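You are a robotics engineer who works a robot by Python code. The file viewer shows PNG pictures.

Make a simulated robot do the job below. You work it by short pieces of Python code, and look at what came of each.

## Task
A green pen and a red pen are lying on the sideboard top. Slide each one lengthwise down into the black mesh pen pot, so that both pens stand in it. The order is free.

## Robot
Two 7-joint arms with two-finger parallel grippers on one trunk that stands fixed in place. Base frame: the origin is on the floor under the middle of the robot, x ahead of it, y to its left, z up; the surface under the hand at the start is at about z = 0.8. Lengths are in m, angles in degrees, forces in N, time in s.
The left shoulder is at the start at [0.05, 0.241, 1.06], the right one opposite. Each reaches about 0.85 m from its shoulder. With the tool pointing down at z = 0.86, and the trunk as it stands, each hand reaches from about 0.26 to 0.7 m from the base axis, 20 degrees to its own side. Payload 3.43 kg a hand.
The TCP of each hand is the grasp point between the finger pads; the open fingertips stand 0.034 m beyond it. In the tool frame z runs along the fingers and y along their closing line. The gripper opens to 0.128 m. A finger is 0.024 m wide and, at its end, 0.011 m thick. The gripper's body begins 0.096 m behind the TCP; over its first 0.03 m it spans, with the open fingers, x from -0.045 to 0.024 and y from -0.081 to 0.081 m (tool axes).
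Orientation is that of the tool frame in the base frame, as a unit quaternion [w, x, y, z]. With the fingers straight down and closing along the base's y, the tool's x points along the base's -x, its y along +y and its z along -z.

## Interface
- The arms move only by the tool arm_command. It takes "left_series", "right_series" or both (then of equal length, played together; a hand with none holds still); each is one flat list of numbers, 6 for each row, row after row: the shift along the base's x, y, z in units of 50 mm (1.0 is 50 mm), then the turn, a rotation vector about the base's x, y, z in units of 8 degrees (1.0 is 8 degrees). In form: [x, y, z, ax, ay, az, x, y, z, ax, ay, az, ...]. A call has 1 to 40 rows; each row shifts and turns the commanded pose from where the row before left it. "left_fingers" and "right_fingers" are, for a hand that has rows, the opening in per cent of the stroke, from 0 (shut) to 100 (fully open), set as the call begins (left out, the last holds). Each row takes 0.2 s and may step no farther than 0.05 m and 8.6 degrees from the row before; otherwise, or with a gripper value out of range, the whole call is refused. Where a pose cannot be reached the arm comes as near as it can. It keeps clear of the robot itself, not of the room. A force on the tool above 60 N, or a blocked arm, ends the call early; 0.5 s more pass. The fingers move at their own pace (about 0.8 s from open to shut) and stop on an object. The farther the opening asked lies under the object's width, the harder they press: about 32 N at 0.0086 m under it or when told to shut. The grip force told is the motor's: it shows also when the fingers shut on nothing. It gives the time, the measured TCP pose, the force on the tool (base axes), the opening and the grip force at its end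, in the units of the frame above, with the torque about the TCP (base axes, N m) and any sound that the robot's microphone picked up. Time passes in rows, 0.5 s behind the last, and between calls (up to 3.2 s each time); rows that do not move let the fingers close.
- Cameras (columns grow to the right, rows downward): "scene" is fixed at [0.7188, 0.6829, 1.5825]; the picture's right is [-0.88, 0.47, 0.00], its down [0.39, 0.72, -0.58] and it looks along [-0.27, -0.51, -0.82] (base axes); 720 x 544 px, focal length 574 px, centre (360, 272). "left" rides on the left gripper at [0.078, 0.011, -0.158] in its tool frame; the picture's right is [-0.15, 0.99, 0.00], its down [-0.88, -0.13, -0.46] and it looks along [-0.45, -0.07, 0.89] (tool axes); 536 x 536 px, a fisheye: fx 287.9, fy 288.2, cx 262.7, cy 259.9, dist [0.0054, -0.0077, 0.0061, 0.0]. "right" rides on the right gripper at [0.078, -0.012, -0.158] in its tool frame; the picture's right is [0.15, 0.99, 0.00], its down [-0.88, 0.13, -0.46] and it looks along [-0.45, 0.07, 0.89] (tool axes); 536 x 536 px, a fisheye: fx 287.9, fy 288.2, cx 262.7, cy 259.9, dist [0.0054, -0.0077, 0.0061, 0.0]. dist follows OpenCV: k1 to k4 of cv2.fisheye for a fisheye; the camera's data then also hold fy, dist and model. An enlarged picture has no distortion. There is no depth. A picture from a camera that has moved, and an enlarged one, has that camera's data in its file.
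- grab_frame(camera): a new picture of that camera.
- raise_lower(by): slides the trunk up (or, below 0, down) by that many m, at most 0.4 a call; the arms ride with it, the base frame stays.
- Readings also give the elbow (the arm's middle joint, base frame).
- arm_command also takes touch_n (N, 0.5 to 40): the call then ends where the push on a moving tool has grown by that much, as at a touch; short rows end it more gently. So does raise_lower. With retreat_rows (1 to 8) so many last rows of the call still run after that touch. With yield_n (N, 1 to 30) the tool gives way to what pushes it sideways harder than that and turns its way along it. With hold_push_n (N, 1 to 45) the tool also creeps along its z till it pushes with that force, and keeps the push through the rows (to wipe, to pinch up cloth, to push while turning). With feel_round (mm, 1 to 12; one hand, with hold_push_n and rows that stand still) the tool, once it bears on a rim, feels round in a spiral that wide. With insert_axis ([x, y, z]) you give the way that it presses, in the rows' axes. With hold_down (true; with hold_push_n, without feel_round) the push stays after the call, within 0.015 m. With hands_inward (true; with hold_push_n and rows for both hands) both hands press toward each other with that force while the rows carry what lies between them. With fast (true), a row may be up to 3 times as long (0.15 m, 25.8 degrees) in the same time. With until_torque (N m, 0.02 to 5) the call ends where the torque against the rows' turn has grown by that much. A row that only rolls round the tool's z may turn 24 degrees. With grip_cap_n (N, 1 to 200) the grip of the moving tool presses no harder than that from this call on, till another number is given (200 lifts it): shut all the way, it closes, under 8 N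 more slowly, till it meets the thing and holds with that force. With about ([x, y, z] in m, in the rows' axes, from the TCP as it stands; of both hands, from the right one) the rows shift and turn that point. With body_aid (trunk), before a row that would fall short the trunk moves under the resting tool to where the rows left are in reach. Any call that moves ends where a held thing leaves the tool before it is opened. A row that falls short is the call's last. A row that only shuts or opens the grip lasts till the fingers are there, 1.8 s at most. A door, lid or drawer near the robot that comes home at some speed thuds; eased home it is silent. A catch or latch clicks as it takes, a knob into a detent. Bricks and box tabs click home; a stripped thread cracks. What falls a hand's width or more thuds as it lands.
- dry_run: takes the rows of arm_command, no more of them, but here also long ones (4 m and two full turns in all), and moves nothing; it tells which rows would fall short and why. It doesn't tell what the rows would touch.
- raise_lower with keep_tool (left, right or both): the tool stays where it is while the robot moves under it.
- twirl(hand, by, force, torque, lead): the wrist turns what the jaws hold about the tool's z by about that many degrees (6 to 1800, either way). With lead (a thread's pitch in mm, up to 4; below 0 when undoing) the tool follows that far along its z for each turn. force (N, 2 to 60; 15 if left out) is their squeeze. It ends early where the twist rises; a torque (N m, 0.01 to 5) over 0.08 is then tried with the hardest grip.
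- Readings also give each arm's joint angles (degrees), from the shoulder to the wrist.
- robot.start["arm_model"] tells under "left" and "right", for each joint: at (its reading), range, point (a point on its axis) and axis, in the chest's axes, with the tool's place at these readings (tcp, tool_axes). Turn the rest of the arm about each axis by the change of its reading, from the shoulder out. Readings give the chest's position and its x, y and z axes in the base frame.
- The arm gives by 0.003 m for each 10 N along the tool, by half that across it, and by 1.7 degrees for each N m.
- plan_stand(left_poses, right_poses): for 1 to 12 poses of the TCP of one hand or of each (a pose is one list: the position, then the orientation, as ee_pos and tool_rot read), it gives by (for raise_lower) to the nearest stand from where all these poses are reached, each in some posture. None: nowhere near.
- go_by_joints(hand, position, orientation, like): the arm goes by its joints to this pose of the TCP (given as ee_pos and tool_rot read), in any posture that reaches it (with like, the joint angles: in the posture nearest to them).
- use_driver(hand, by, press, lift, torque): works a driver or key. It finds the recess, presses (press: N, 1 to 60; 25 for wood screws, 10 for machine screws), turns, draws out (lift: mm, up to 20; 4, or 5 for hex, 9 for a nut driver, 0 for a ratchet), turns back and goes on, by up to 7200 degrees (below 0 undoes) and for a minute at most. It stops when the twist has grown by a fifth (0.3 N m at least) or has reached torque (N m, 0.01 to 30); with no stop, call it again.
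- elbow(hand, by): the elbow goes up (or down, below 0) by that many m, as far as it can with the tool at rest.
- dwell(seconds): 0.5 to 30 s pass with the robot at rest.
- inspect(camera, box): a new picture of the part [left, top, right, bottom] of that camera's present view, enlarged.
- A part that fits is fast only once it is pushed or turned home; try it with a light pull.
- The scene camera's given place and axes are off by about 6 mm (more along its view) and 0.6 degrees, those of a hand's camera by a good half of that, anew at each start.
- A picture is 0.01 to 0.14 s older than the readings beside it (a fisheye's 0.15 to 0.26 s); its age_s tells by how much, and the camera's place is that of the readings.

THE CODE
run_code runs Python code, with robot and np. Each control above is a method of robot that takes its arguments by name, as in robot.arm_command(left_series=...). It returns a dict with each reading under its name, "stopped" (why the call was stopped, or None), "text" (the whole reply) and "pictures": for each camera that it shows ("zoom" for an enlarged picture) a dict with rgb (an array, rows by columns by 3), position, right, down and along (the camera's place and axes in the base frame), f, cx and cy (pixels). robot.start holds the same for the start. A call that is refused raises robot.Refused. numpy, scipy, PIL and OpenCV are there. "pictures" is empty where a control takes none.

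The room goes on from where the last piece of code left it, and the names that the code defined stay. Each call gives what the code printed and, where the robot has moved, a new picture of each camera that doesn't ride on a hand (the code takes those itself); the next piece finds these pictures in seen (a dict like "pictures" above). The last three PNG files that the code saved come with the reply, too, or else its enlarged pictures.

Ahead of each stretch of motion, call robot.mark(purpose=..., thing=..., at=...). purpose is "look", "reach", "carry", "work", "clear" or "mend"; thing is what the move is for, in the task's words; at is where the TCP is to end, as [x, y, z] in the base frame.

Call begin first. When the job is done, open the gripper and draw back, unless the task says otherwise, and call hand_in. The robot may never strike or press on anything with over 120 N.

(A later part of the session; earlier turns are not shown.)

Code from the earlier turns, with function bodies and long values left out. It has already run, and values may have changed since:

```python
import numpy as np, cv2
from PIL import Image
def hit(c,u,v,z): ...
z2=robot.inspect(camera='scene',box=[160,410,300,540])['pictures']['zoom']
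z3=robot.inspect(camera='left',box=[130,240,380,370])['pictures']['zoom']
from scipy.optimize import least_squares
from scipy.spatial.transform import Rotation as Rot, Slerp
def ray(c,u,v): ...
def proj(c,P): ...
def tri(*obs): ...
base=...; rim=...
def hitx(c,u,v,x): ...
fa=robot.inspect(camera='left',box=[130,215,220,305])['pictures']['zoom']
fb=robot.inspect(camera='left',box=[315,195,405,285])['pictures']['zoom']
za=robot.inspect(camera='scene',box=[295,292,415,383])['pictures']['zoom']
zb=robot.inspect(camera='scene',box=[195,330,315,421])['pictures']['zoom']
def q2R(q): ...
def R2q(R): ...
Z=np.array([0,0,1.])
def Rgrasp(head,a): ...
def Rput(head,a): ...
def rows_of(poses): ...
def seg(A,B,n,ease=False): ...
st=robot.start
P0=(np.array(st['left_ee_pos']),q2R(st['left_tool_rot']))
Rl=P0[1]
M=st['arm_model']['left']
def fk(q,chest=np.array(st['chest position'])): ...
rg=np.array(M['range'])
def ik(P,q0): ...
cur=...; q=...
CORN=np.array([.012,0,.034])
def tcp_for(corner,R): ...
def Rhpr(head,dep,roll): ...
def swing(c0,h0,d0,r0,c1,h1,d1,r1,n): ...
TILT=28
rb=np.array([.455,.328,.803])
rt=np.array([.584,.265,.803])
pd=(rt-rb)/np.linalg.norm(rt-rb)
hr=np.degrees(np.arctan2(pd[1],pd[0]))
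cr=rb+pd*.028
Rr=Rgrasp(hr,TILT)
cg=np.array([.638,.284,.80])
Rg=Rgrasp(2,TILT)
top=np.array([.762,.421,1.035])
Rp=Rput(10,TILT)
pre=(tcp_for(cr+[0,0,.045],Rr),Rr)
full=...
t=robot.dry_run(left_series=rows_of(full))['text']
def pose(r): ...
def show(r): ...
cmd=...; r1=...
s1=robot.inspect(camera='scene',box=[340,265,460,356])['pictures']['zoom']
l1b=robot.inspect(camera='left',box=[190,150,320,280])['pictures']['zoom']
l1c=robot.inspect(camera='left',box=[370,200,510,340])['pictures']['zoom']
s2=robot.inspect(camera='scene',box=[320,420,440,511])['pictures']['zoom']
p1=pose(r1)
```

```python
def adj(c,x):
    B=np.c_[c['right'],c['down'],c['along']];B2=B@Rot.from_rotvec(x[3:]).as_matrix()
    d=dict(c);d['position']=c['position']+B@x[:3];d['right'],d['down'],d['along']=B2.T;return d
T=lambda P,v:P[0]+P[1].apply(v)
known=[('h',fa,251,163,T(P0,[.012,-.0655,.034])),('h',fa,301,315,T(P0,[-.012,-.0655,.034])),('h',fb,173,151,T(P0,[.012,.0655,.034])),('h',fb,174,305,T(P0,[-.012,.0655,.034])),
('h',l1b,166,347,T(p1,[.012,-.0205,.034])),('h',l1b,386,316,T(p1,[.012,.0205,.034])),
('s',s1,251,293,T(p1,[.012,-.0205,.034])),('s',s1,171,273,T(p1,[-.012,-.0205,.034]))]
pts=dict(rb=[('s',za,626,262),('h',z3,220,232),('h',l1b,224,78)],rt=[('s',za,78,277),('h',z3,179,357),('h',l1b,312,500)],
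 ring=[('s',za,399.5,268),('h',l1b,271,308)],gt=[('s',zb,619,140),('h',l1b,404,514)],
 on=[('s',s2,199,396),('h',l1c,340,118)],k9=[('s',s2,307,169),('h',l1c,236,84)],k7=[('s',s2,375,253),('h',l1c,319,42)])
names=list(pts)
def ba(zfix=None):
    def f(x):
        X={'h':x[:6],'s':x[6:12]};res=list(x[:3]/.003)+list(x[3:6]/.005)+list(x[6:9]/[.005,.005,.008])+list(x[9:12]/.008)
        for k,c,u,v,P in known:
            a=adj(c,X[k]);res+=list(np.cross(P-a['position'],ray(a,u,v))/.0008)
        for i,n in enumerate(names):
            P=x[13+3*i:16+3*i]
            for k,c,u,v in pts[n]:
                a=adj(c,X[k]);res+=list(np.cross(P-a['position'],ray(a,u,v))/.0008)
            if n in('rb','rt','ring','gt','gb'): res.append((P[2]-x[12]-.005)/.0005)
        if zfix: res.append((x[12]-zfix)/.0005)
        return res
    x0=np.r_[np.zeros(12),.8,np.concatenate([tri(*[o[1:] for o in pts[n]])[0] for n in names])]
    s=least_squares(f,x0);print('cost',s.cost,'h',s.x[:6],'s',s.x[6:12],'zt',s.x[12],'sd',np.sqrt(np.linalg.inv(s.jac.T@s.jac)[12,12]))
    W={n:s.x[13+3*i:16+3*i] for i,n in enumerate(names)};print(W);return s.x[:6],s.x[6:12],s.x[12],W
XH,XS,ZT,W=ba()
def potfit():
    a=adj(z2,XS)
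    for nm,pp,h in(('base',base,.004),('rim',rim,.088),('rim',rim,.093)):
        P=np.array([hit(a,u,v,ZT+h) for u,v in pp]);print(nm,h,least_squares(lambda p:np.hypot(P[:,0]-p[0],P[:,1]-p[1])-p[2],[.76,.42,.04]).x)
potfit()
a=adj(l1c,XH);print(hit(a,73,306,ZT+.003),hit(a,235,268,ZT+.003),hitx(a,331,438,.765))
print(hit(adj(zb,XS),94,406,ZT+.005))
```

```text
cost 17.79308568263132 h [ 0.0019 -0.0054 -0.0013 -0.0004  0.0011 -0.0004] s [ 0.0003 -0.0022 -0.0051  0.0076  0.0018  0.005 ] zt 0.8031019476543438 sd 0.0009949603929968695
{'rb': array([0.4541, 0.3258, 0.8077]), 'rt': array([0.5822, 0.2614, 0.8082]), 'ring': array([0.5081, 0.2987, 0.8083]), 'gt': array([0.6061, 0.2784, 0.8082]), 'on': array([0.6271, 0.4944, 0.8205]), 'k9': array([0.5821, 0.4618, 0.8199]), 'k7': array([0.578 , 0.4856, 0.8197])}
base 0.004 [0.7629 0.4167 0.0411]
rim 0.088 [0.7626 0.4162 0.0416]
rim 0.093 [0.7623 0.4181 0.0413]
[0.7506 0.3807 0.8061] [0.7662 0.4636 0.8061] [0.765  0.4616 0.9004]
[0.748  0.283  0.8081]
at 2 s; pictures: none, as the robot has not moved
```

```python
rb,rt=W['rb'],W['rt'];pd=(rt-rb)/np.linalg.norm(rt-rb);hr=np.degrees(np.arctan2(pd[1],pd[0]));Rr=Rgrasp(hr,TILT)
cr=rb+pd*.027
c0=T(cmd,CORN);zs=[.841,.836,.831,.826,.821,.816,.812,.809,.807,.8055,.8043,.8031,.802,.801,.800,.799]
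path=[cmd]
for i,z in enumerate(zs):
    s=min(1,(i+1)/5);c=c0*(1-s)+cr*s;c[2]=z;path.append((tcp_for(c,Rr),Rr))
robot.mark(purpose='reach',thing='red pen',at=[float(v) for v in tcp_for([cr[0],cr[1],.8035],Rr)])
r=robot.arm_command(left_series=rows_of(path),touch_n=2.5);print(r['text']);print(T(pose(r),CORN));r2=r
l2=robot.inspect(camera='left',box=[190,180,320,310])['pictures']['zoom']
s3=robot.inspect(camera='scene',box=[300,280,420,371])['pictures']['zoom']
```

```text
time: 6.2
left_ee_pos: [0.4717, 0.3174, 0.8365]
left_tool_rot: [0.236, 0.223, 0.944, -0.054]
left_ft_force: [-0.1, -0.2, 0.3]
left_wrist_torque: [-0.02, 0.0, 0.0]
left_width: 0.0388
left_gripper_force: 0.2
left_joint angles: [-34.0, 115.4, 19.4, 118.6, 92.6, -38.3, 16.8]
left_elbow: [0.1442, 0.5174, 1.163]
right_ee_pos: [0.4405, -0.0043, 1.0901]
right_tool_rot: [0.0, 0.0, 1.0, 0.0]
right_ft_force: [-0.5, -0.5, -0.1]
right_wrist_torque: [-0.02, 0.01, 0.03]
right_width: 0.1279
right_gripper_force: 0.1
right_joint angles: [114.3, 5.3, -73.6, 68.0, -72.7, 115.2, -109.9]
right_elbow: [0.3326, -0.2527, 1.1945]
left joints allow a turn about the tool's z of: [180.0, -210.0]
trunk travel left (down, up): [-0.232, 0.169]
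chest position: [0.0003, -0.0018, 1.0614]
chest axes: [[1.0, 0.0, 0.0001], [0.0, 1.0, 0.0], [-0.0001, 0.0, 1.0]]
stopped in row 16 (left hand): the force on the tool changed by as much as was asked; the commanded pose now lies on the row's line, as far along as the tool got
[0.4766 0.3151 0.8008]
at 6 s; pictures: scene, 027_zoom.png, 028_zoom.png
```

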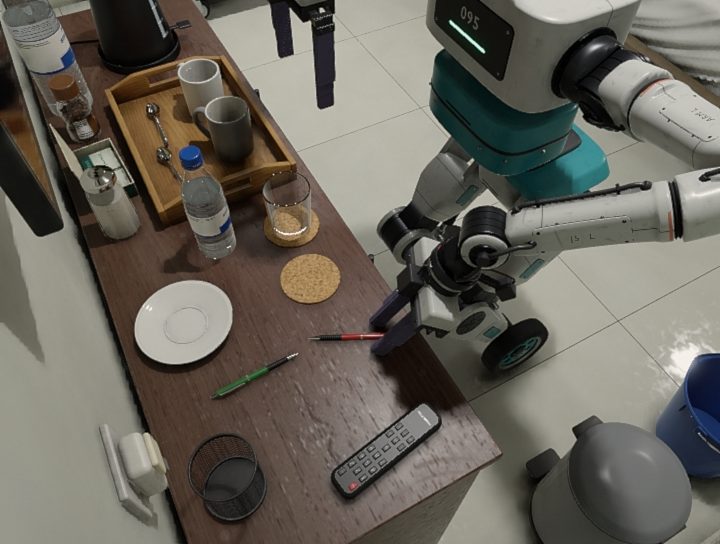

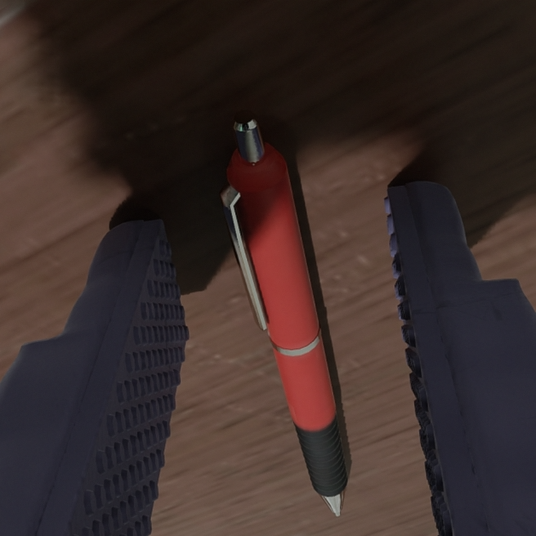

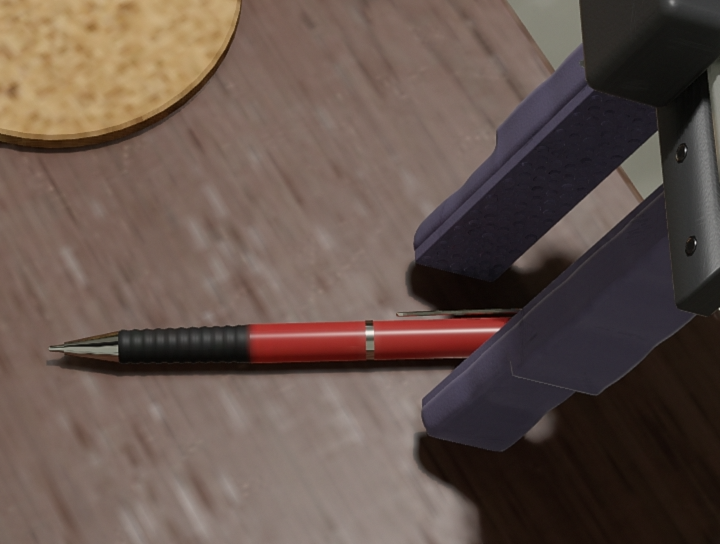

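```python
r=robot.arm_command(left_series=[0]*6,left_fingers=0,grip_cap_n=20);show(r);r3=r;print(T(pose(r),CORN))
l3=robot.inspect(camera='left',box=[190,180,320,310])['pictures']['zoom']
s4=robot.inspect(camera='scene',box=[300,280,420,371])['pictures']['zoom']
```

```text
{'stopped': None, 'time': 7.8, 'left_ee_pos': [0.4715, 0.3173, 0.8365], 'left_tool_rot': [0.234, 0.224, 0.945, -0.054], 'left_ft_force': [0.2, -0.8, -0.2], 'left_mean force': [-0.29, 0.17, -0.11], 'left_wrist_torque': [0.01, 0.0, -0.02], 'left_width': 0.0106, 'left_gripper_force': 18.1, 'left_joint angles': [-34.0, 115.5, 19.4, 118.6, 92.6, -38.3, 16.8], 'left_elbow': [0.1427, 0.5191, 1.1649], "left joints allow a turn about the tool's z of": [180.0, -210.0]} []
[0.4762 0.315  0.8008]
at 8 s; pictures: scene, 031_zoom.png, 032_zoom.png
```

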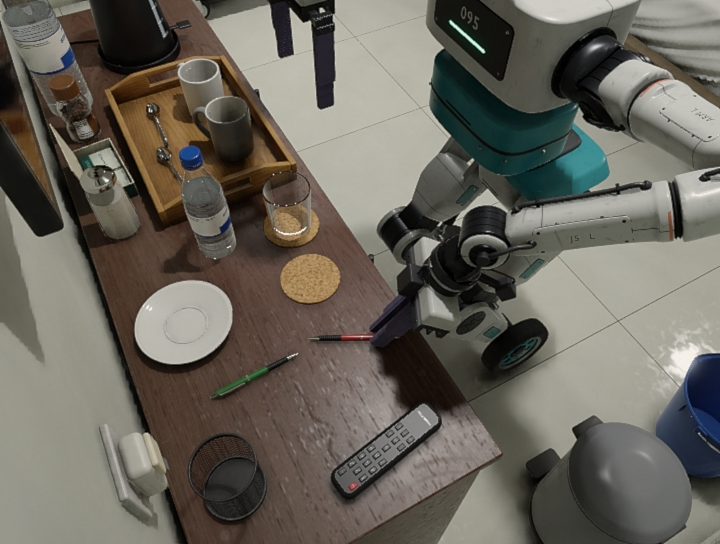

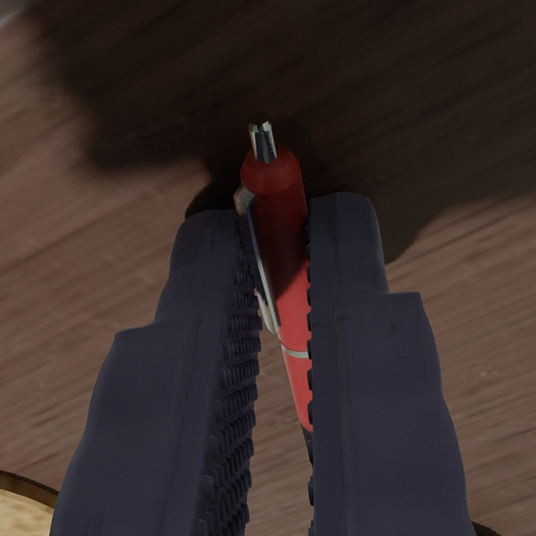

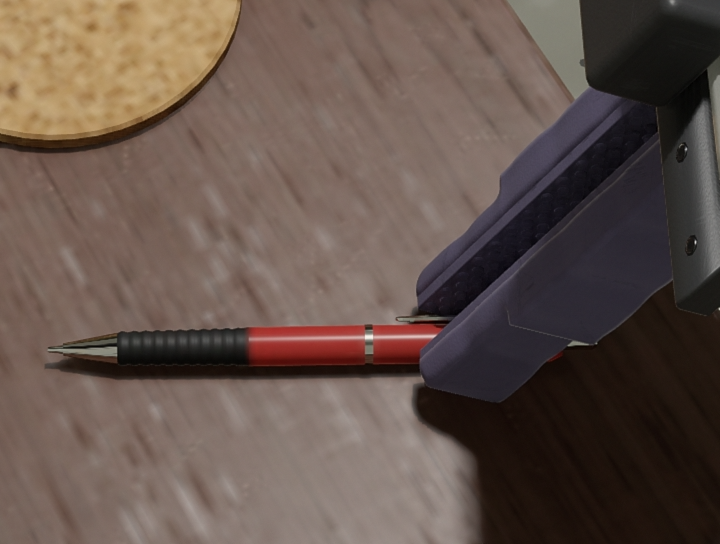

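```python
XH,XS,ZT,W=ba(.8005);potfit()
p3=pose(r3)
ta=np.radians(TILT);AX=np.array([-np.cos(ta),0,np.sin(ta)]);UP=np.array([-np.sin(ta),0,-np.cos(ta)])
END=CORN+UP*.005+AX*.119
print('tip now',T(p3,END),hit(adj(s4,XS),47,350,.806))
POT=np.array([.763,.418,.805])
def unit(az): return np.array([np.cos(np.radians(az)),np.sin(np.radians(az)),0])
def sm(s): s=np.clip(s,0,1);return s*s*(3-2*s)
def trap(s,a=.2):
    s=np.clip(s,0,1);v=1/(1-a)
    return v*s*s/(2*a) if s<a else (1-v*(1-s)**2/(2*a) if s>1-a else v*(s-a/2))
def carry(start,h0,h1,lean_rv,endpt,END,n=32):
    c0=T(start,CORN);R1=Rot.from_rotvec(lean_rv)*Rput(h1,TILT);c1=endpt+R1.apply(CORN-END);o=[start]
    for i in range(1,n+1):
        s=i/n;u=trap((s-.08)/.92,.15);w=sm((s-.1)/.9);k=1-(1-trap(s/.85,.12))**1.6
        R=Rot.from_rotvec(lean_rv*u)*Rhpr(h0+(h1-h0)*u,90-TILT+(2*TILT-90)*u,-180+180*u)
        c=c0+(c1-c0)*[w,w,k];o.append((tcp_for(c,R),R))
    return o
lean=np.cross(Z,unit(-60))*np.radians(10);axis=Rot.from_rotvec(lean).apply(Z)
foot=POT-unit(-60)*.018
path=carry((p3[0],Rr),hr,10,lean,foot+axis*.113,END)
rw=np.array(rows_of(path)).reshape(-1,6);print(np.linalg.norm(rw[:,:3],axis=1).max(),np.linalg.norm(rw[:,3:],axis=1).max())
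for P in path[::2]: print(P[0],T(P,END))
t=robot.dry_run(left_series=rows_of(path))['text'];print(t)
if 'every row' in t and min(T(P,END)[2] for P in path[1:])>.805:
    robot.mark(purpose='carry',thing='red pen',at=[float(v) for v in path[-1][0]])
    r=robot.arm_command(left_series=rows_of(path));show(r);r4=r;cmd=path[-1]
    L4=robot.grab_frame(camera='left')['pictures']['left']
    l4=robot.inspect(camera='left',box=[175,190,355,370])['pictures']['zoom']
    s5=robot.inspect(camera='scene',box=[90,385,300,544])['pictures']['zoom']
    Image.fromarray(np.hstack([l4['rgb'],L4['rgb']])).save('l.png');Image.fromarray(s5['rgb']).save('s.png')
```

```text
cost 20.501859678156798 h [ 0.0021 -0.0051 -0.0015  0.0019 -0.0003 -0.0012] s [ 0.0007 -0.0027 -0.0095  0.007   0.0007  0.0062] zt 0.8010187805186637 sd 0.00044750932611406654
{'rb': array([0.4544, 0.3252, 0.8058]), 'rt': array([0.5832, 0.2604, 0.8062]), 'ring': array([0.5087, 0.2979, 0.8063]), 'gt': array([0.6073, 0.2774, 0.8062]), 'on': array([0.6284, 0.495 , 0.8192]), 'k9': array([0.5831, 0.4623, 0.8186]), 'k7': array([0.5789, 0.4862, 0.8184])}
base 0.004 [0.7651 0.4165 0.0414]
rim 0.088 [0.7647 0.4158 0.042 ]
rim 0.093 [0.7644 0.4177 0.0417]
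tip now [0.5826 0.2617 0.8054] [0.5832 0.2608 0.806 ]
0.3274846305108991 0.8706851091546737
[0.4715 0.3173 0.8365] [0.5826 0.2615 0.8058]
[0.4715 0.3173 0.8459] [0.5826 0.2615 0.8153]
[0.4719 0.3172 0.8721] [0.5822 0.2595 0.842 ]
[0.4776 0.3178 0.9003] [0.5836 0.2517 0.8719]
[0.4891 0.3194 0.9262] [0.5859 0.2403 0.8984]
[0.506  0.3227 0.9499] [0.5915 0.2324 0.919 ]
[0.5276 0.3275 0.9711] [0.6008 0.2294 0.9334]
[0.5526 0.3336 0.9898] [0.6136 0.2316 0.9419]
[0.5799 0.3407 1.006 ] [0.6296 0.2394 0.9452]
[0.6085 0.3485 1.0196] [0.6483 0.2528 0.9443]
[0.6372 0.3568 1.0307] [0.6689 0.2717 0.9403]
[0.6649 0.3652 1.0389] [0.6905 0.2956 0.9344]
[0.6903 0.3732 1.0439] [0.7119 0.3236 0.9278]
[0.7121 0.3806 1.0441] [0.7316 0.3545 0.9202]
[0.7292 0.3868 1.042 ] [0.7481 0.3865 0.9153]
[0.7405 0.391  1.0409] [0.7596 0.409  0.9155]
[0.7445 0.3924 1.0406] [0.7638 0.4166 0.9163]
every row is in reach
{'stopped': None, 'time': 14.5, 'left_ee_pos': [0.7454, 0.3918, 1.0412], 'left_tool_rot': [-0.113, 0.869, 0.032, 0.481], 'left_ft_force': [0.1, -0.2, 0.0], 'left_wrist_torque': [0.0, 0.01, 0.0], 'left_width': 0.0107, 'left_gripper_force': 17.7, 'left_joint angles': [-52.0, 143.6, 40.2, 71.5, 74.5, -36.7, -126.5], 'left_elbow': [0.2628, 0.4174, 1.2085], "left joints allow a turn about the tool's z of": [40.0, -300.0]} []
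at 14 s; pictures: scene, l.png, s.png
```

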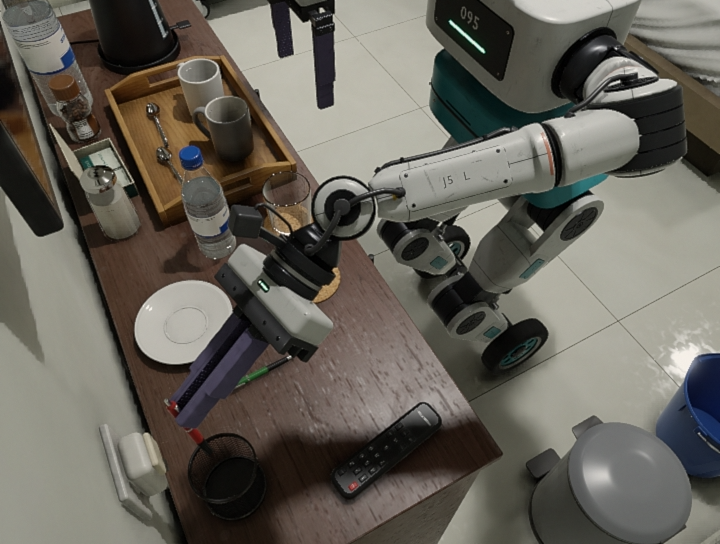

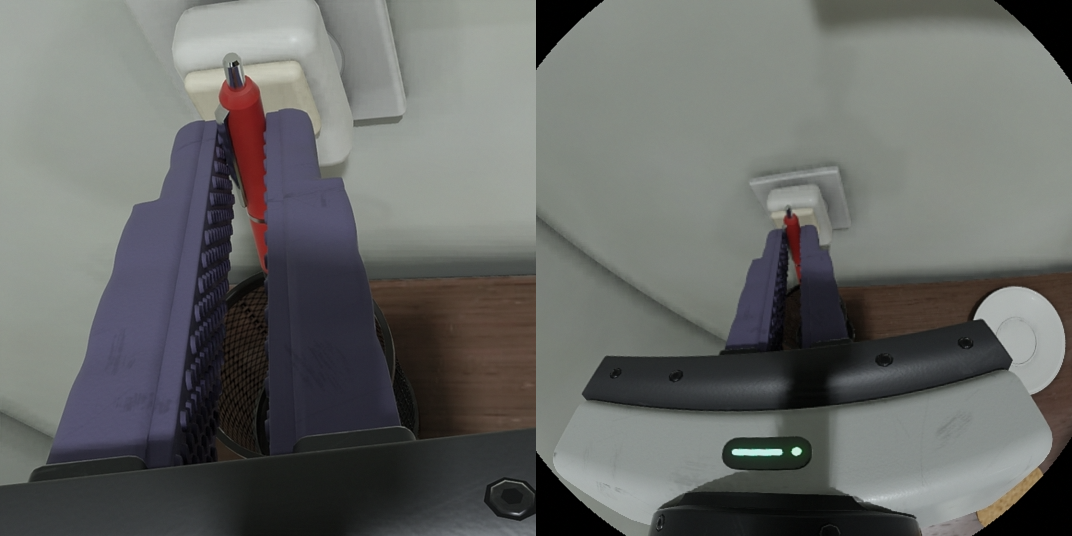

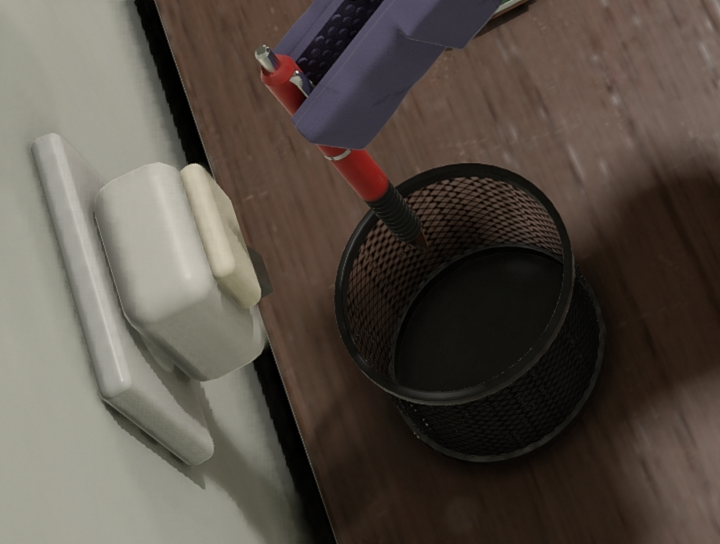

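```python
p4=pose(r4);a=adj(s5,XS);b=adj(l4,XH)
print('tip pred',proj(a,T(p4,END)),'btn',proj(a,T(p4,END-AX*.144)),proj(b,T(p4,END-AX*.144)))
print('plug',tri((a,198,168),(b,301,68)),tri((a,234,268),(b,188,79)))
print('plate',tri((a,52,134),(adj(L4,XH),303,169)),tri((a,130,390),(adj(L4,XH),215,183)))
ims=[]
for c in(a,b):
    im=c['rgb'].copy()
    for az in range(0,360,10):
        for z,col in((.891,(0,255,0)),(.803,(0,128,255))):
            u=proj(c,np.array([.764,.417,z])+unit(az)*.0415);cv2.circle(im,(int(u[0]),int(u[1])),1,col,-1)
    u=proj(c,T(p4,END));cv2.circle(im,(int(u[0]),int(u[1])),2,(255,255,0),-1);ims.append(im[:536])
Image.fromarray(np.hstack(ims)).save('o.png')
```

```text
tip pred [437.4532 255.7123] btn [270.621   51.5105] [238.233   56.5046]
plug (array([0.8131, 0.3938, 1.0103]), [0.0003, 0.0003]) (array([0.8122, 0.4294, 1.0127]), [0.0002, 0.0002])
plate (array([0.8462, 0.3694, 1.023 ]), [0.0009, 0.0009]) (array([0.8462, 0.4527, 1.0223]), [0.0001, 0.0001])
at 14 s; pictures: o.png
```

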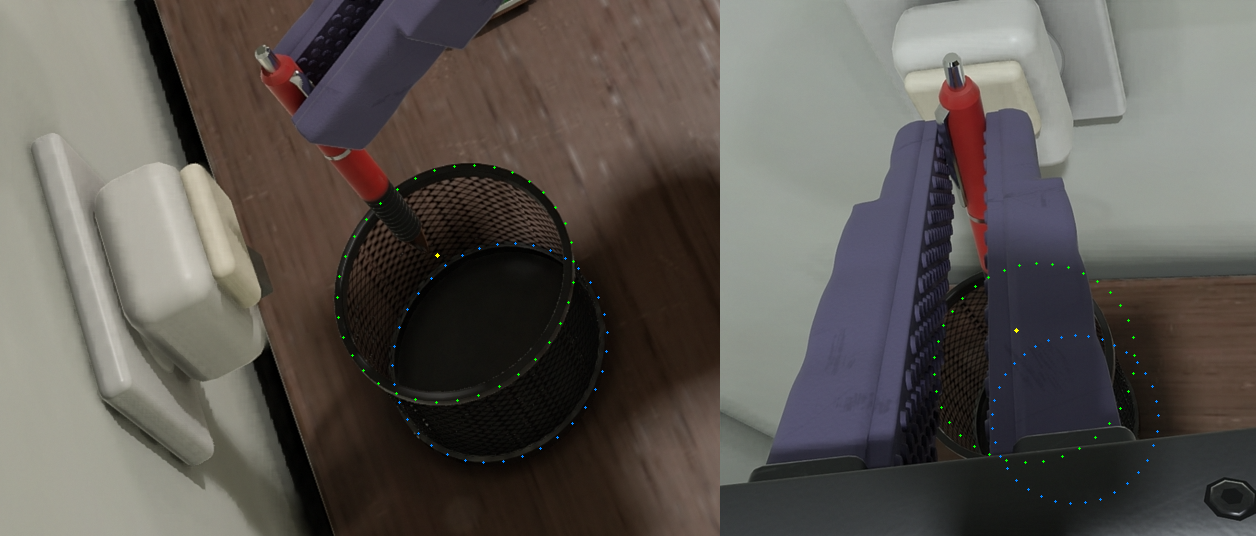

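```python
pts.update(pl1=[('s',s5,198,168),('h',l4,301,68)],pl2=[('s',s5,234,268),('h',l4,188,79)],btn4=[('s',s5,263,51),('h',l4,233,59)])
circ=[('s',z2,u,v,'b') for u,v in base]+[('s',z2,u,v,'r') for u,v in rim]+[('h',l4,u,v,'r') for u,v in((262,271),(243,280),(229,294),(375,302),(388,326),(395,355),(394,380),(220,440),(243,457))]+[('h',l4,u,v,'b') for u,v in((404,374),(414,395),(418,420))]+[('h',l1c,u,v,'b') for u,v in((73,306),(235,268))]+[('h',l1c,u,v,'r') for u,v in((331,438),(318,421),(290,417))]
def ba2():
    def f(x):
        X={'h':x[:6],'s':x[6:12]};res=list(x[:3]/.003)+list(x[3:6]/.006)+list(x[6:9]/[.006,.006,.01])+list(x[9:12]/.01)
        for k,c,u,v,P in known:
            a=adj(c,X[k]);res+=list(np.cross(P-a['position'],ray(a,u,v))/.001)
        for i,n in enumerate(names):
            P=x[17+3*i:20+3*i]
            for k,c,u,v in pts[n]:
                a=adj(c,X[k]);res+=list(np.cross(P-a['position'],ray(a,u,v))/.001)
            if n in('rb','rt','ring','gt','gb'): res.append((P[2]-.8058)/.001)
        for k,c,u,v,w in circ:
            a=adj(c,X[k]);P=hit(a,u,v,.804 if w=='b' else x[14]);res.append((np.hypot(P[0]-x[12],P[1]-x[13])-(x[15] if w=='b' else x[16]))/(.002 if c is not l1c else .005))
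        return res
    x0=np.r_[np.zeros(12),.764,.42,.895,.041,.041,np.concatenate([tri(*[o[1:] for o in pts[n]])[0] for n in names])]
    s=least_squares(f,x0,loss='soft_l1');print(s.cost,s.x[:6],s.x[6:12],s.x[12:17]);print(np.round(s.fun[-17:],1))
    W={n:s.x[17+3*i:20+3*i] for i,n in enumerate(names)};print(W);return s.x,W
names=list(pts);x2,W2=ba2();print(T(p4,END-AX*.144))
```

```text
23.46414695968709 [ 0.0021 -0.0048 -0.0029  0.0053  0.0022 -0.0091] [-0.001  -0.0034 -0.0133  0.0059  0.0018 -0.0096] [0.7637 0.4227 0.8946 0.041  0.0418]
[ 0.   0.3 -0.2 -0.8 -0.7 -0.2  0.2  0.7  0.8 -0.7 -0.7 -0.7  0.2  0.5
  1.3  0.3  1.1]
{'rb': array([0.4537, 0.3258, 0.8056]), 'rt': array([0.5833, 0.2624, 0.806 ]), 'ring': array([0.5081, 0.2989, 0.8064]), 'gt': array([0.6073, 0.2793, 0.806 ]), 'on': array([0.6261, 0.4974, 0.8182]), 'k9': array([0.581 , 0.4642, 0.8181]), 'k7': array([0.5766, 0.4882, 0.818 ]), 'pl1': array([0.8159, 0.3952, 1.0065]), 'pl2': array([0.8145, 0.4315, 1.0093]), 'btn4': array([0.7802, 0.396 , 1.0565])}
[0.7772 0.3942 1.0588]
at 14 s; pictures: none, as the robot has not moved
```

```python
XH,XS=x2[:6],x2[6:12]
POT=np.array([.7625,.4215,.805]);foot=POT-unit(-60)*.018
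D=(foot-cmd[1].apply(END),cmd[1])
ss=list(np.linspace(0,.93,21)[1:])+[.96,.98,.992,1]
path=[cmd]+[(cmd[0]*(1-s)+D[0]*s,D[1]) for s in ss]
t=robot.dry_run(left_series=rows_of(path))['text'];print(t)
if 'every row' in t:
    robot.mark(purpose='carry',thing='red pen',at=[float(v) for v in D[0]])
    r=robot.arm_command(left_series=rows_of(path),touch_n=2.5);show(r);r5=r;cmd=D if not r['stopped'] else (pose(r)[0],D[1])
    print(T(pose(r),END))
    l5=robot.inspect(camera='left',box=[175,190,355,370])['pictures']['zoom']
    s6=robot.inspect(camera='scene',box=[120,385,330,544])['pictures']['zoom']
```

```text
every row is in reach
{'stopped': None, 'time': 19.8, 'left_ee_pos': [0.7349, 0.4114, 0.9282], 'left_tool_rot': [-0.112, 0.869, 0.032, 0.481], 'left_ft_force': [0.3, 0.2, -0.3], 'left_wrist_torque': [0.03, 0.02, 0.04], 'left_width': 0.0107, 'left_gripper_force': 18.3, 'left_joint angles': [-61.7, 139.1, 38.2, 76.7, 51.1, -31.4, -105.3], 'left_elbow': [0.2711, 0.4334, 1.1617], "left joints allow a turn about the tool's z of": [80.0, -280.0]} []
[0.7546 0.4356 0.804 ]
at 20 s; pictures: scene, 042_zoom.png, 043_zoom.png
```

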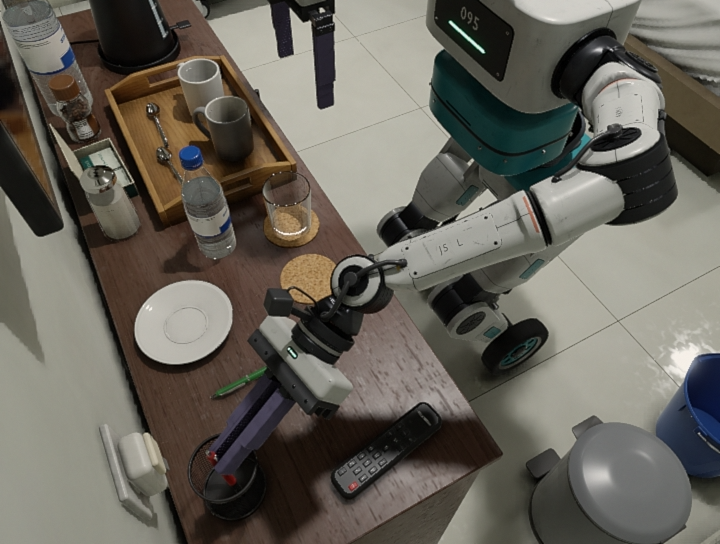

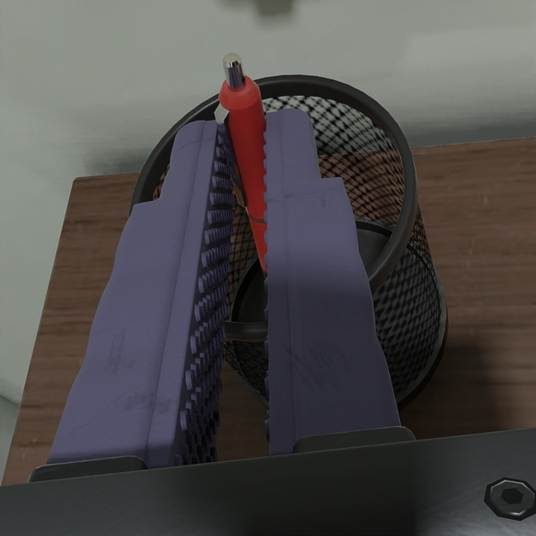

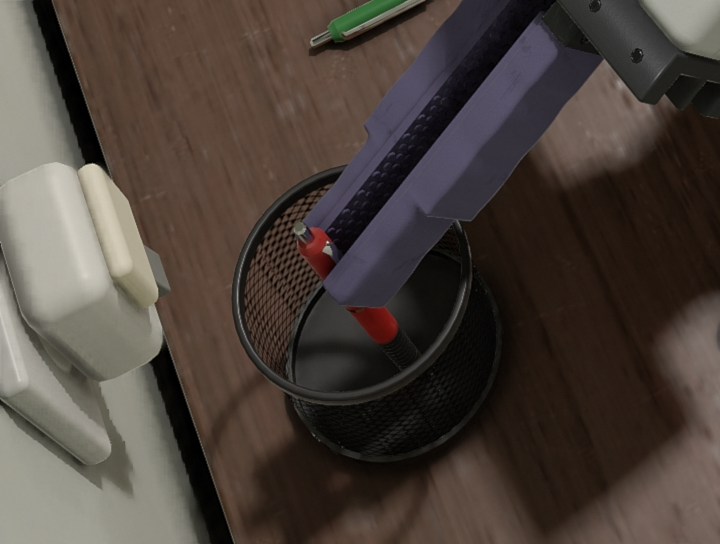

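```python
B=(cmd[0]-cmd[1].apply([0,0,.055])+[0,0,.02],cmd[1])
robot.mark(purpose='clear',thing='red pen',at=[float(v) for v in B[0]])
r=robot.arm_command(left_series=rows_of([cmd]*5+seg(cmd,B,5,True)),left_fingers=27);show(r);r6=r;cmd=B
l6=robot.inspect(camera='left',box=[175,170,355,350])['pictures']['zoom']
s7=robot.inspect(camera='scene',box=[120,385,330,544])['pictures']['zoom']
```

```text
{'stopped': None, 'time': 22.5, 'left_ee_pos': [0.6884, 0.403, 0.974], 'left_tool_rot': [-0.112, 0.869, 0.032, 0.481], 'left_ft_force': [0.2, -0.5, -0.1], 'left_wrist_torque': [0.02, 0.01, 0.01], 'left_width': 0.0347, 'left_gripper_force': 0.0, 'left_joint angles': [-49.4, 133.8, 35.6, 90.5, 52.9, -38.4, -106.9], 'left_elbow': [0.2329, 0.4562, 1.1908], "left joints allow a turn about the tool's z of": [80.0, -290.0]} []
at 23 s; pictures: scene, 046_zoom.png, 047_zoom.png
```

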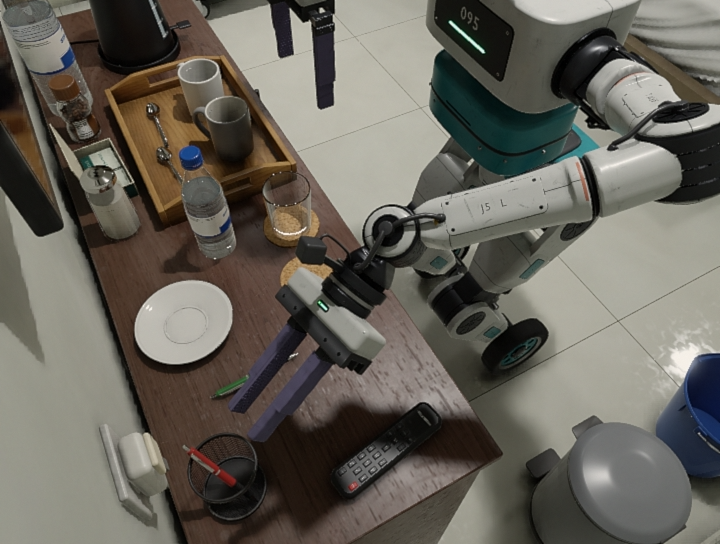

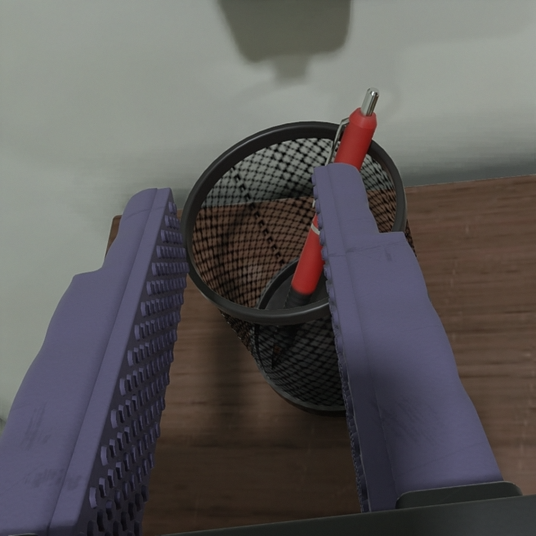

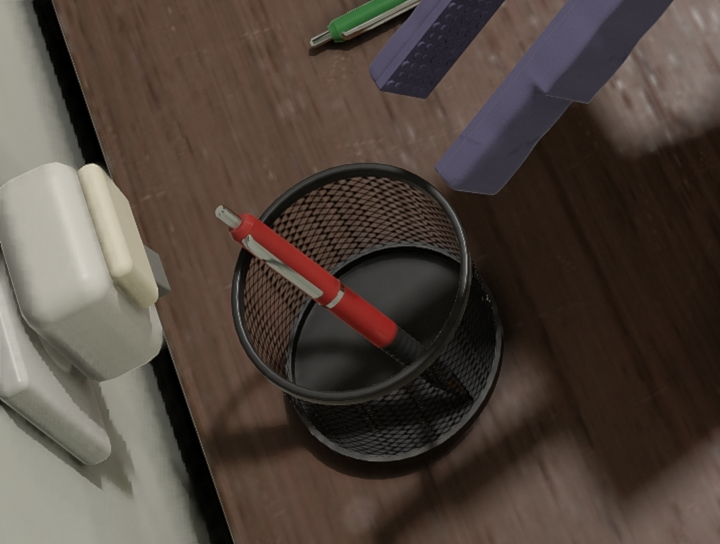

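```python
a=adj(zb,XS);gt=hit(a,619,140,.8058);gb=hit(a,94,406,.8058);gd=(gb-gt)/np.linalg.norm(gb-gt);hg=np.degrees(np.arctan2(gd[1],gd[0]));print(gt,gb,hg,np.linalg.norm(gb-gt))
print('red btn',tri((adj(s7,XS),221,212),(adj(l6,XH),373,92)),'red tip',hit(adj(l6,XH),273,372,.804))
Rg=Rgrasp(hg,TILT);cg=gt+gd*.027;cg[2]=.8012
c0=T(cmd,CORN);c1=cg+[0,0,.025];n=28;path=[cmd]
for i in range(1,n+1):
    s=i/n;u=trap(s/.95,.12);w=sm(s/.9);k=sm((s-.2)/.8)
    R=Rot.from_rotvec(lean*(1-u))*Rhpr(10+(hg-10)*u,TILT+(90-2*TILT)*u,-180*u)
    path.append((tcp_for(c0+(c1-c0)*[w,w,k],R),R))
rw=np.array(rows_of(path)).reshape(-1,6);print(np.linalg.norm(rw[:,:3],axis=1).max(),np.linalg.norm(rw[:,3:],axis=1).max())
print('lowest cam/body',min(T(P,v)[2] for P in path for v in([.11,0,-.14],[.024,.081,-.096],[.024,-.081,-.096],[-.045,.081,-.096],[-.045,-.081,-.096])))
t=robot.dry_run(left_series=rows_of(path+[(tcp_for(cg,Rg),Rg)]))['text'];print(t)
if 'every row' in t:
    robot.mark(purpose='reach',thing='green pen',at=[float(v) for v in tcp_for(cg,Rg)])
    r=robot.arm_command(left_series=rows_of(path));show(r);r7=r;cmd=path[-1];print(T(pose(r),CORN),T(cmd,CORN),r['chest position'])
    l7=robot.inspect(camera='left',box=[190,165,320,295])['pictures']['zoom']
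    s8=robot.inspect(camera='scene',box=[195,320,315,411])['pictures']['zoom']
```

```text
[0.6073 0.2798 0.8058] [0.7507 0.2865 0.8058] 2.675964979708806 0.14361431491599386
red btn (array([0.7954, 0.387 , 0.9167]), [0.0007, 0.0007]) red tip [0.7409 0.449  0.804 ]
0.21475944423241966 0.9976737269004256
lowest cam/body 0.933824668004436
every row is in reach
{'stopped': None, 'time': 28.4, 'left_ee_pos': [0.6288, 0.2812, 0.8612], 'left_tool_rot': [0.242, -0.02, 0.97, 0.007], 'left_ft_force': [0.6, -1.3, -0.2], 'left_wrist_torque': [0.0, -0.01, 0.01], 'left_width': 0.0347, 'left_gripper_force': 0.1, 'left_joint angles': [-64.8, 139.0, 53.1, 87.1, 88.4, -52.3, 49.8], 'left_elbow': [0.2749, 0.4314, 1.1598], "left joints allow a turn about the tool's z of": [220.0, -120.0]} []
[0.6342 0.2816 0.8255] [0.6342 0.2811 0.8262] [0.0001, -0.0005, 1.0614]
at 28 s; pictures: scene, 051_zoom.png, 052_zoom.png
```

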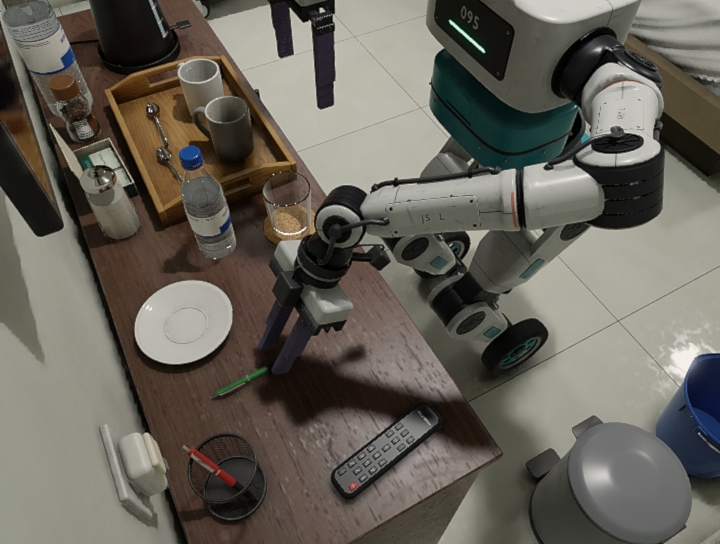

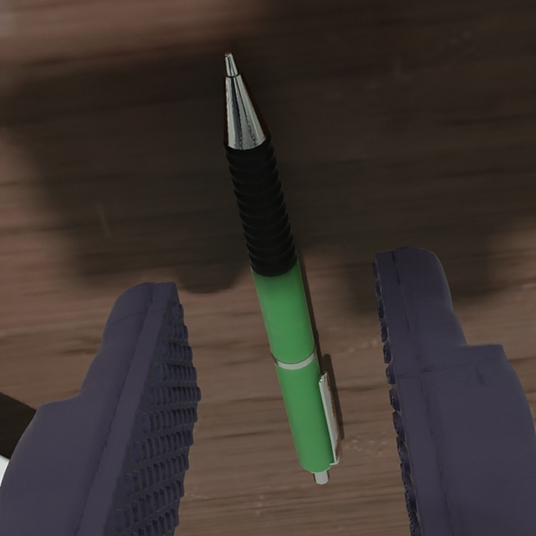

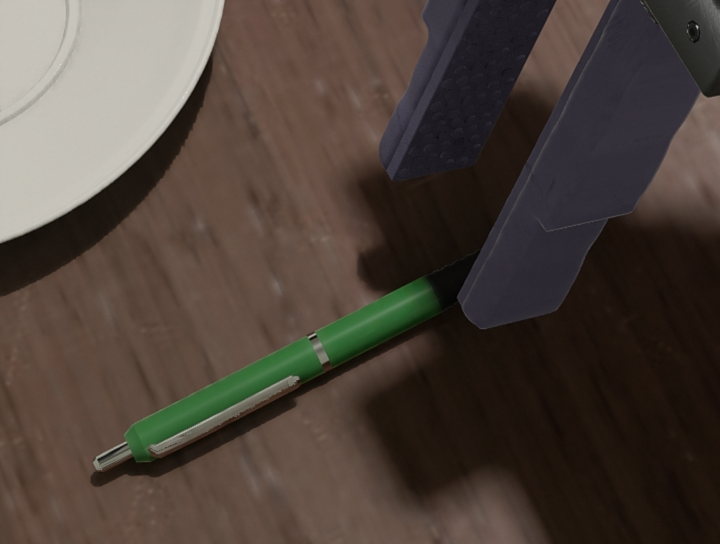

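```python
b=adj(l7,XH);g_t=hit(b,228,53,.8058);g_b=hit(b,322,480,.8058);print(g_t,g_b)
c0=T(cmd,CORN);cg2=(g_t+gt)/2+gd*.027;zs=[.8215,.8168,.8125,.809,.8063,.8044,.803,.8018,.8008,.7998,.7988,.7978]
path=[cmd]
for i,z in enumerate(zs):
    s=min(1,(i+1)/4);c=c0*(1-s)+cg2*s;c[2]=z;path.append((tcp_for(c,Rg),Rg))
t=robot.dry_run(left_series=rows_of(path))['text'];print(t)
if 'every row' in t:
    r=robot.arm_command(left_series=rows_of(path),touch_n=2.5);show(r);print(T(pose(r),CORN))
    if r['stopped'] and T(pose(r),CORN)[2]<.804 and abs(r['left_ft_force'][2])<3:
        r=robot.arm_command(left_series=[0]*6,left_fingers=0,grip_cap_n=20);show(r)
    r8=r
    l8=robot.inspect(camera='left',box=[190,180,320,310])['pictures']['zoom']
    s9=robot.inspect(camera='scene',box=[195,320,315,411])['pictures']['zoom']
```

```text
[0.5994 0.2771 0.8058] [0.7409 0.2838 0.8058]
every row is in reach
{'stopped': "stopped in row 12 (left hand): the force on the tool changed by as much as was asked; the commanded pose now lies on the row's line, as far along as the tool got", 'time': 31.4, 'left_ee_pos': [0.6242, 0.2803, 0.8358], 'left_tool_rot': [0.242, -0.02, 0.97, 0.007], 'left_ft_force': [-0.2, -0.3, 1.4], 'left_wrist_torque': [-0.02, 0.03, 0.02], 'left_width': 0.0347, 'left_gripper_force': 0.1, 'left_joint angles': [-65.0, 140.3, 48.6, 88.3, 87.3, -47.7, 52.8], 'left_elbow': [0.2791, 0.4299, 1.1522], "left joints allow a turn about the tool's z of": [220.0, -120.0]} []
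[0.6296 0.2807 0.8001]
{'stopped': None, 'time': 32.9, 'left_ee_pos': [0.6244, 0.2806, 0.8357], 'left_tool_rot': [0.242, -0.02, 0.97, 0.007], 'left_ft_force': [0.0, -0.4, -0.1], 'left_mean force': [0.12, 0.24, 0.22], 'left_wrist_torque': [0.01, 0.02, 0.0], 'left_width': 0.0084, 'left_gripper_force': 22.9, 'left_joint angles': [-65.0, 140.2, 48.6, 88.2, 87.4, -47.7, 52.7], 'left_elbow': [0.2791, 0.4299, 1.1522], "left joints allow a turn about the tool's z of": [220.0, -120.0]} []
at 33 s; pictures: scene, 057_zoom.png, 058_zoom.png
```

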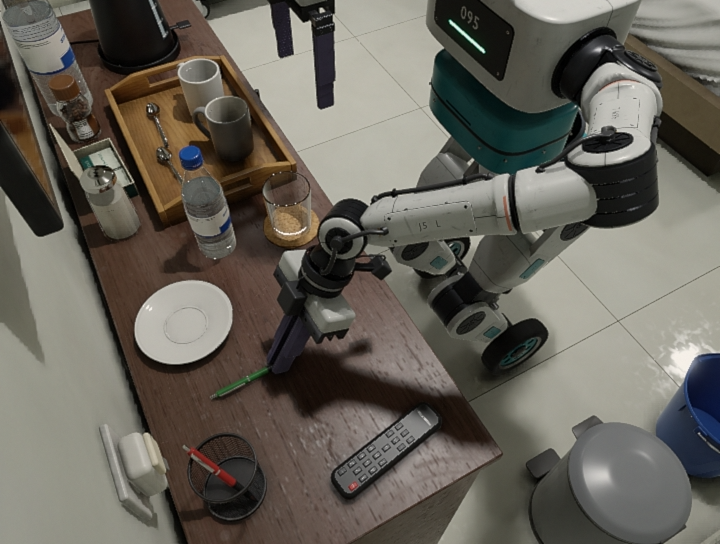

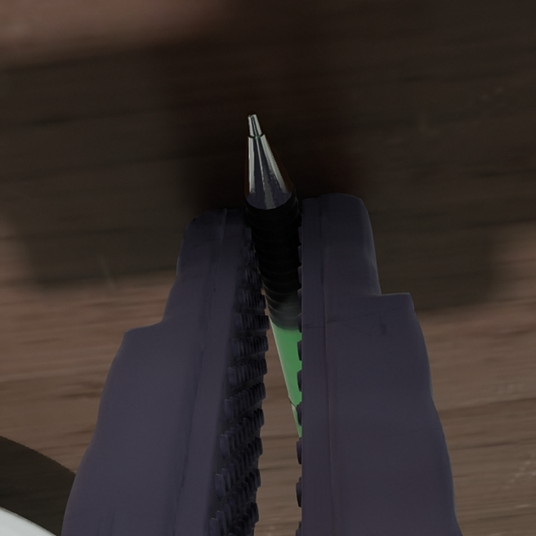

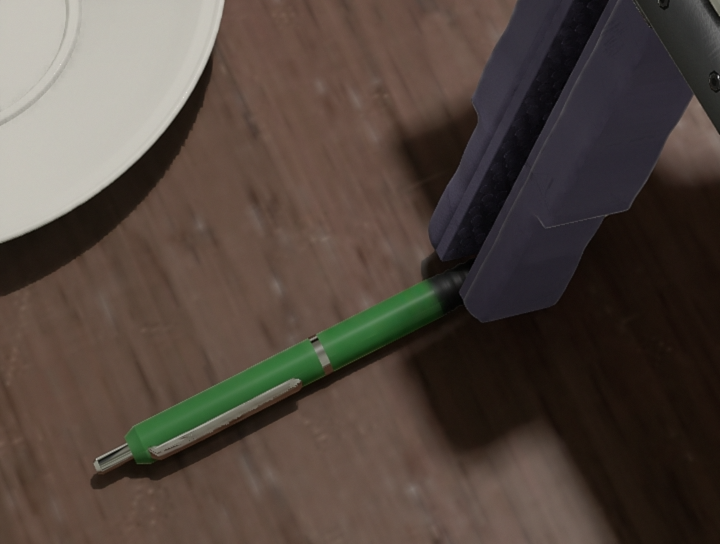

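```python
p8=pose(r8);ENDG=CORN+UP*.005+AX*.1168
lean2=np.cross(Z,unit(60))*np.radians(5);axis2=Rot.from_rotvec(lean2).apply(Z)
mid=np.array([.762,.4225,.851])+.017*unit(25);foot2=mid-axis2*.045
path=carry((p8[0],Rg),hg,8,lean2,foot2+axis2*.13,ENDG,n=30)
rw=np.array(rows_of(path)).reshape(-1,6);print(np.linalg.norm(rw[:,:3],axis=1).max(),np.linalg.norm(rw[:,3:],axis=1).max())
for P in path[::2]: print(P[0],T(P,ENDG))
t=robot.dry_run(left_series=rows_of(path+seg(path[-1],(path[-1][0]-axis2*.13,path[-1][1]),4)))['text'];print(t)
```

```text
0.33887156229535814 0.9404964454410302
[0.6244 0.2806 0.8357] [0.7464 0.2863 0.805 ]
[0.6244 0.2806 0.8473] [0.7464 0.2863 0.8167]
[0.6248 0.2808 0.8785] [0.7472 0.2827 0.8487]
[0.6285 0.2838 0.9107] [0.7508 0.2707 0.8835]
[0.6353 0.2901 0.9401] [0.7533 0.2543 0.9145]
[0.6448 0.3    0.9668] [0.754  0.2438 0.939 ]
[0.6565 0.3129 0.9906] [0.7536 0.2403 0.9566]
[0.6698 0.3283 1.0114] [0.7528 0.2443 0.9677]
[0.684  0.3454 1.0291] [0.7523 0.2559 0.9727]
[0.6986 0.3635 1.0436] [0.753  0.2748 0.9726]
[0.713  0.3818 1.0546] [0.7553 0.3002 0.9685]
[0.7264 0.3993 1.0618] [0.7593 0.3307 0.9615]
[0.7381 0.4153 1.0635] [0.765  0.3647 0.9513]
[0.7475 0.4287 1.0611] [0.7718 0.4001 0.9409]
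[0.7538 0.4379 1.0595] [0.7783 0.4268 0.9364]
[0.7561 0.4411 1.059 ] [0.7811 0.4361 0.9357]
every row is in reach
at 33 s; pictures: scene
```

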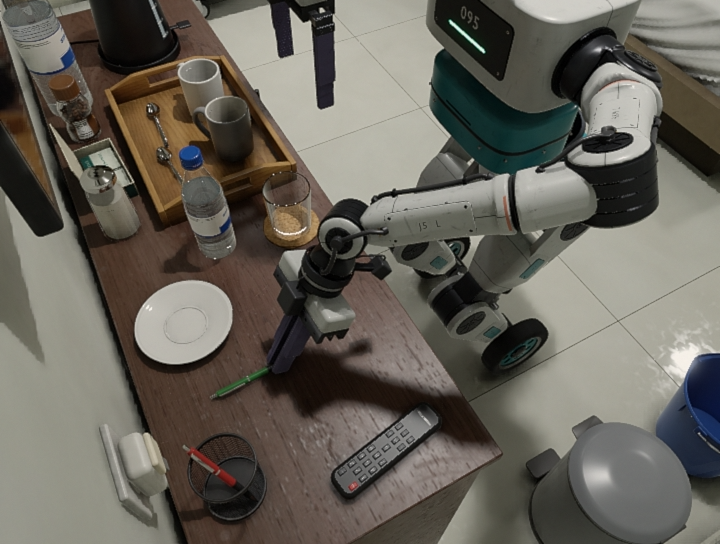

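```python
robot.mark(purpose='carry',thing='green pen',at=[float(v) for v in path[-1][0]])
r=robot.arm_command(left_series=rows_of(path));show(r);r9=r;cmd=path[-1];p9=pose(r);print(T(p9,ENDG),T(p9,CORN))
l9=robot.inspect(camera='left',box=[175,190,355,370])['pictures']['zoom']
s10=robot.inspect(camera='scene',box=[90,385,300,544])['pictures']['zoom']
ims=[]
for c in(adj(s10,XS),adj(l9,XH)):
    im=c['rgb'].copy()
    for az in range(0,360,10):
        u=proj(c,np.array([.7637,.4227,.8946])+unit(az)*.0418);cv2.circle(im,(int(u[0]),int(u[1])),1,(0,255,0),-1)
    for d in(-.1436,0,.04,.085,.13):
        u=proj(c,T(p9,ENDG+AX*d));cv2.circle(im,(int(u[0]),int(u[1])),2,(255,255,0),-1)
    ims.append(im[:536])
Image.fromarray(np.hstack(ims)).save('o.png')
```

```text
{'stopped': None, 'time': 39.2, 'left_ee_pos': [0.7582, 0.4403, 1.0592], 'left_tool_rot': [-0.003, 0.867, 0.076, 0.492], 'left_ft_force': [0.5, -0.6, -0.6], 'left_wrist_torque': [0.02, -0.01, 0.06], 'left_width': 0.0084, 'left_gripper_force': 22.9, 'left_joint angles': [-60.7, 134.7, 57.9, 59.6, 90.9, -35.3, -149.9], 'left_elbow': [0.2577, 0.4502, 1.1633], "left joints allow a turn about the tool's z of": [20.0, -320.0]} []
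[0.7831 0.435  0.9358] [0.7933 0.4446 1.0519]
at 39 s; pictures: scene, o.png
```

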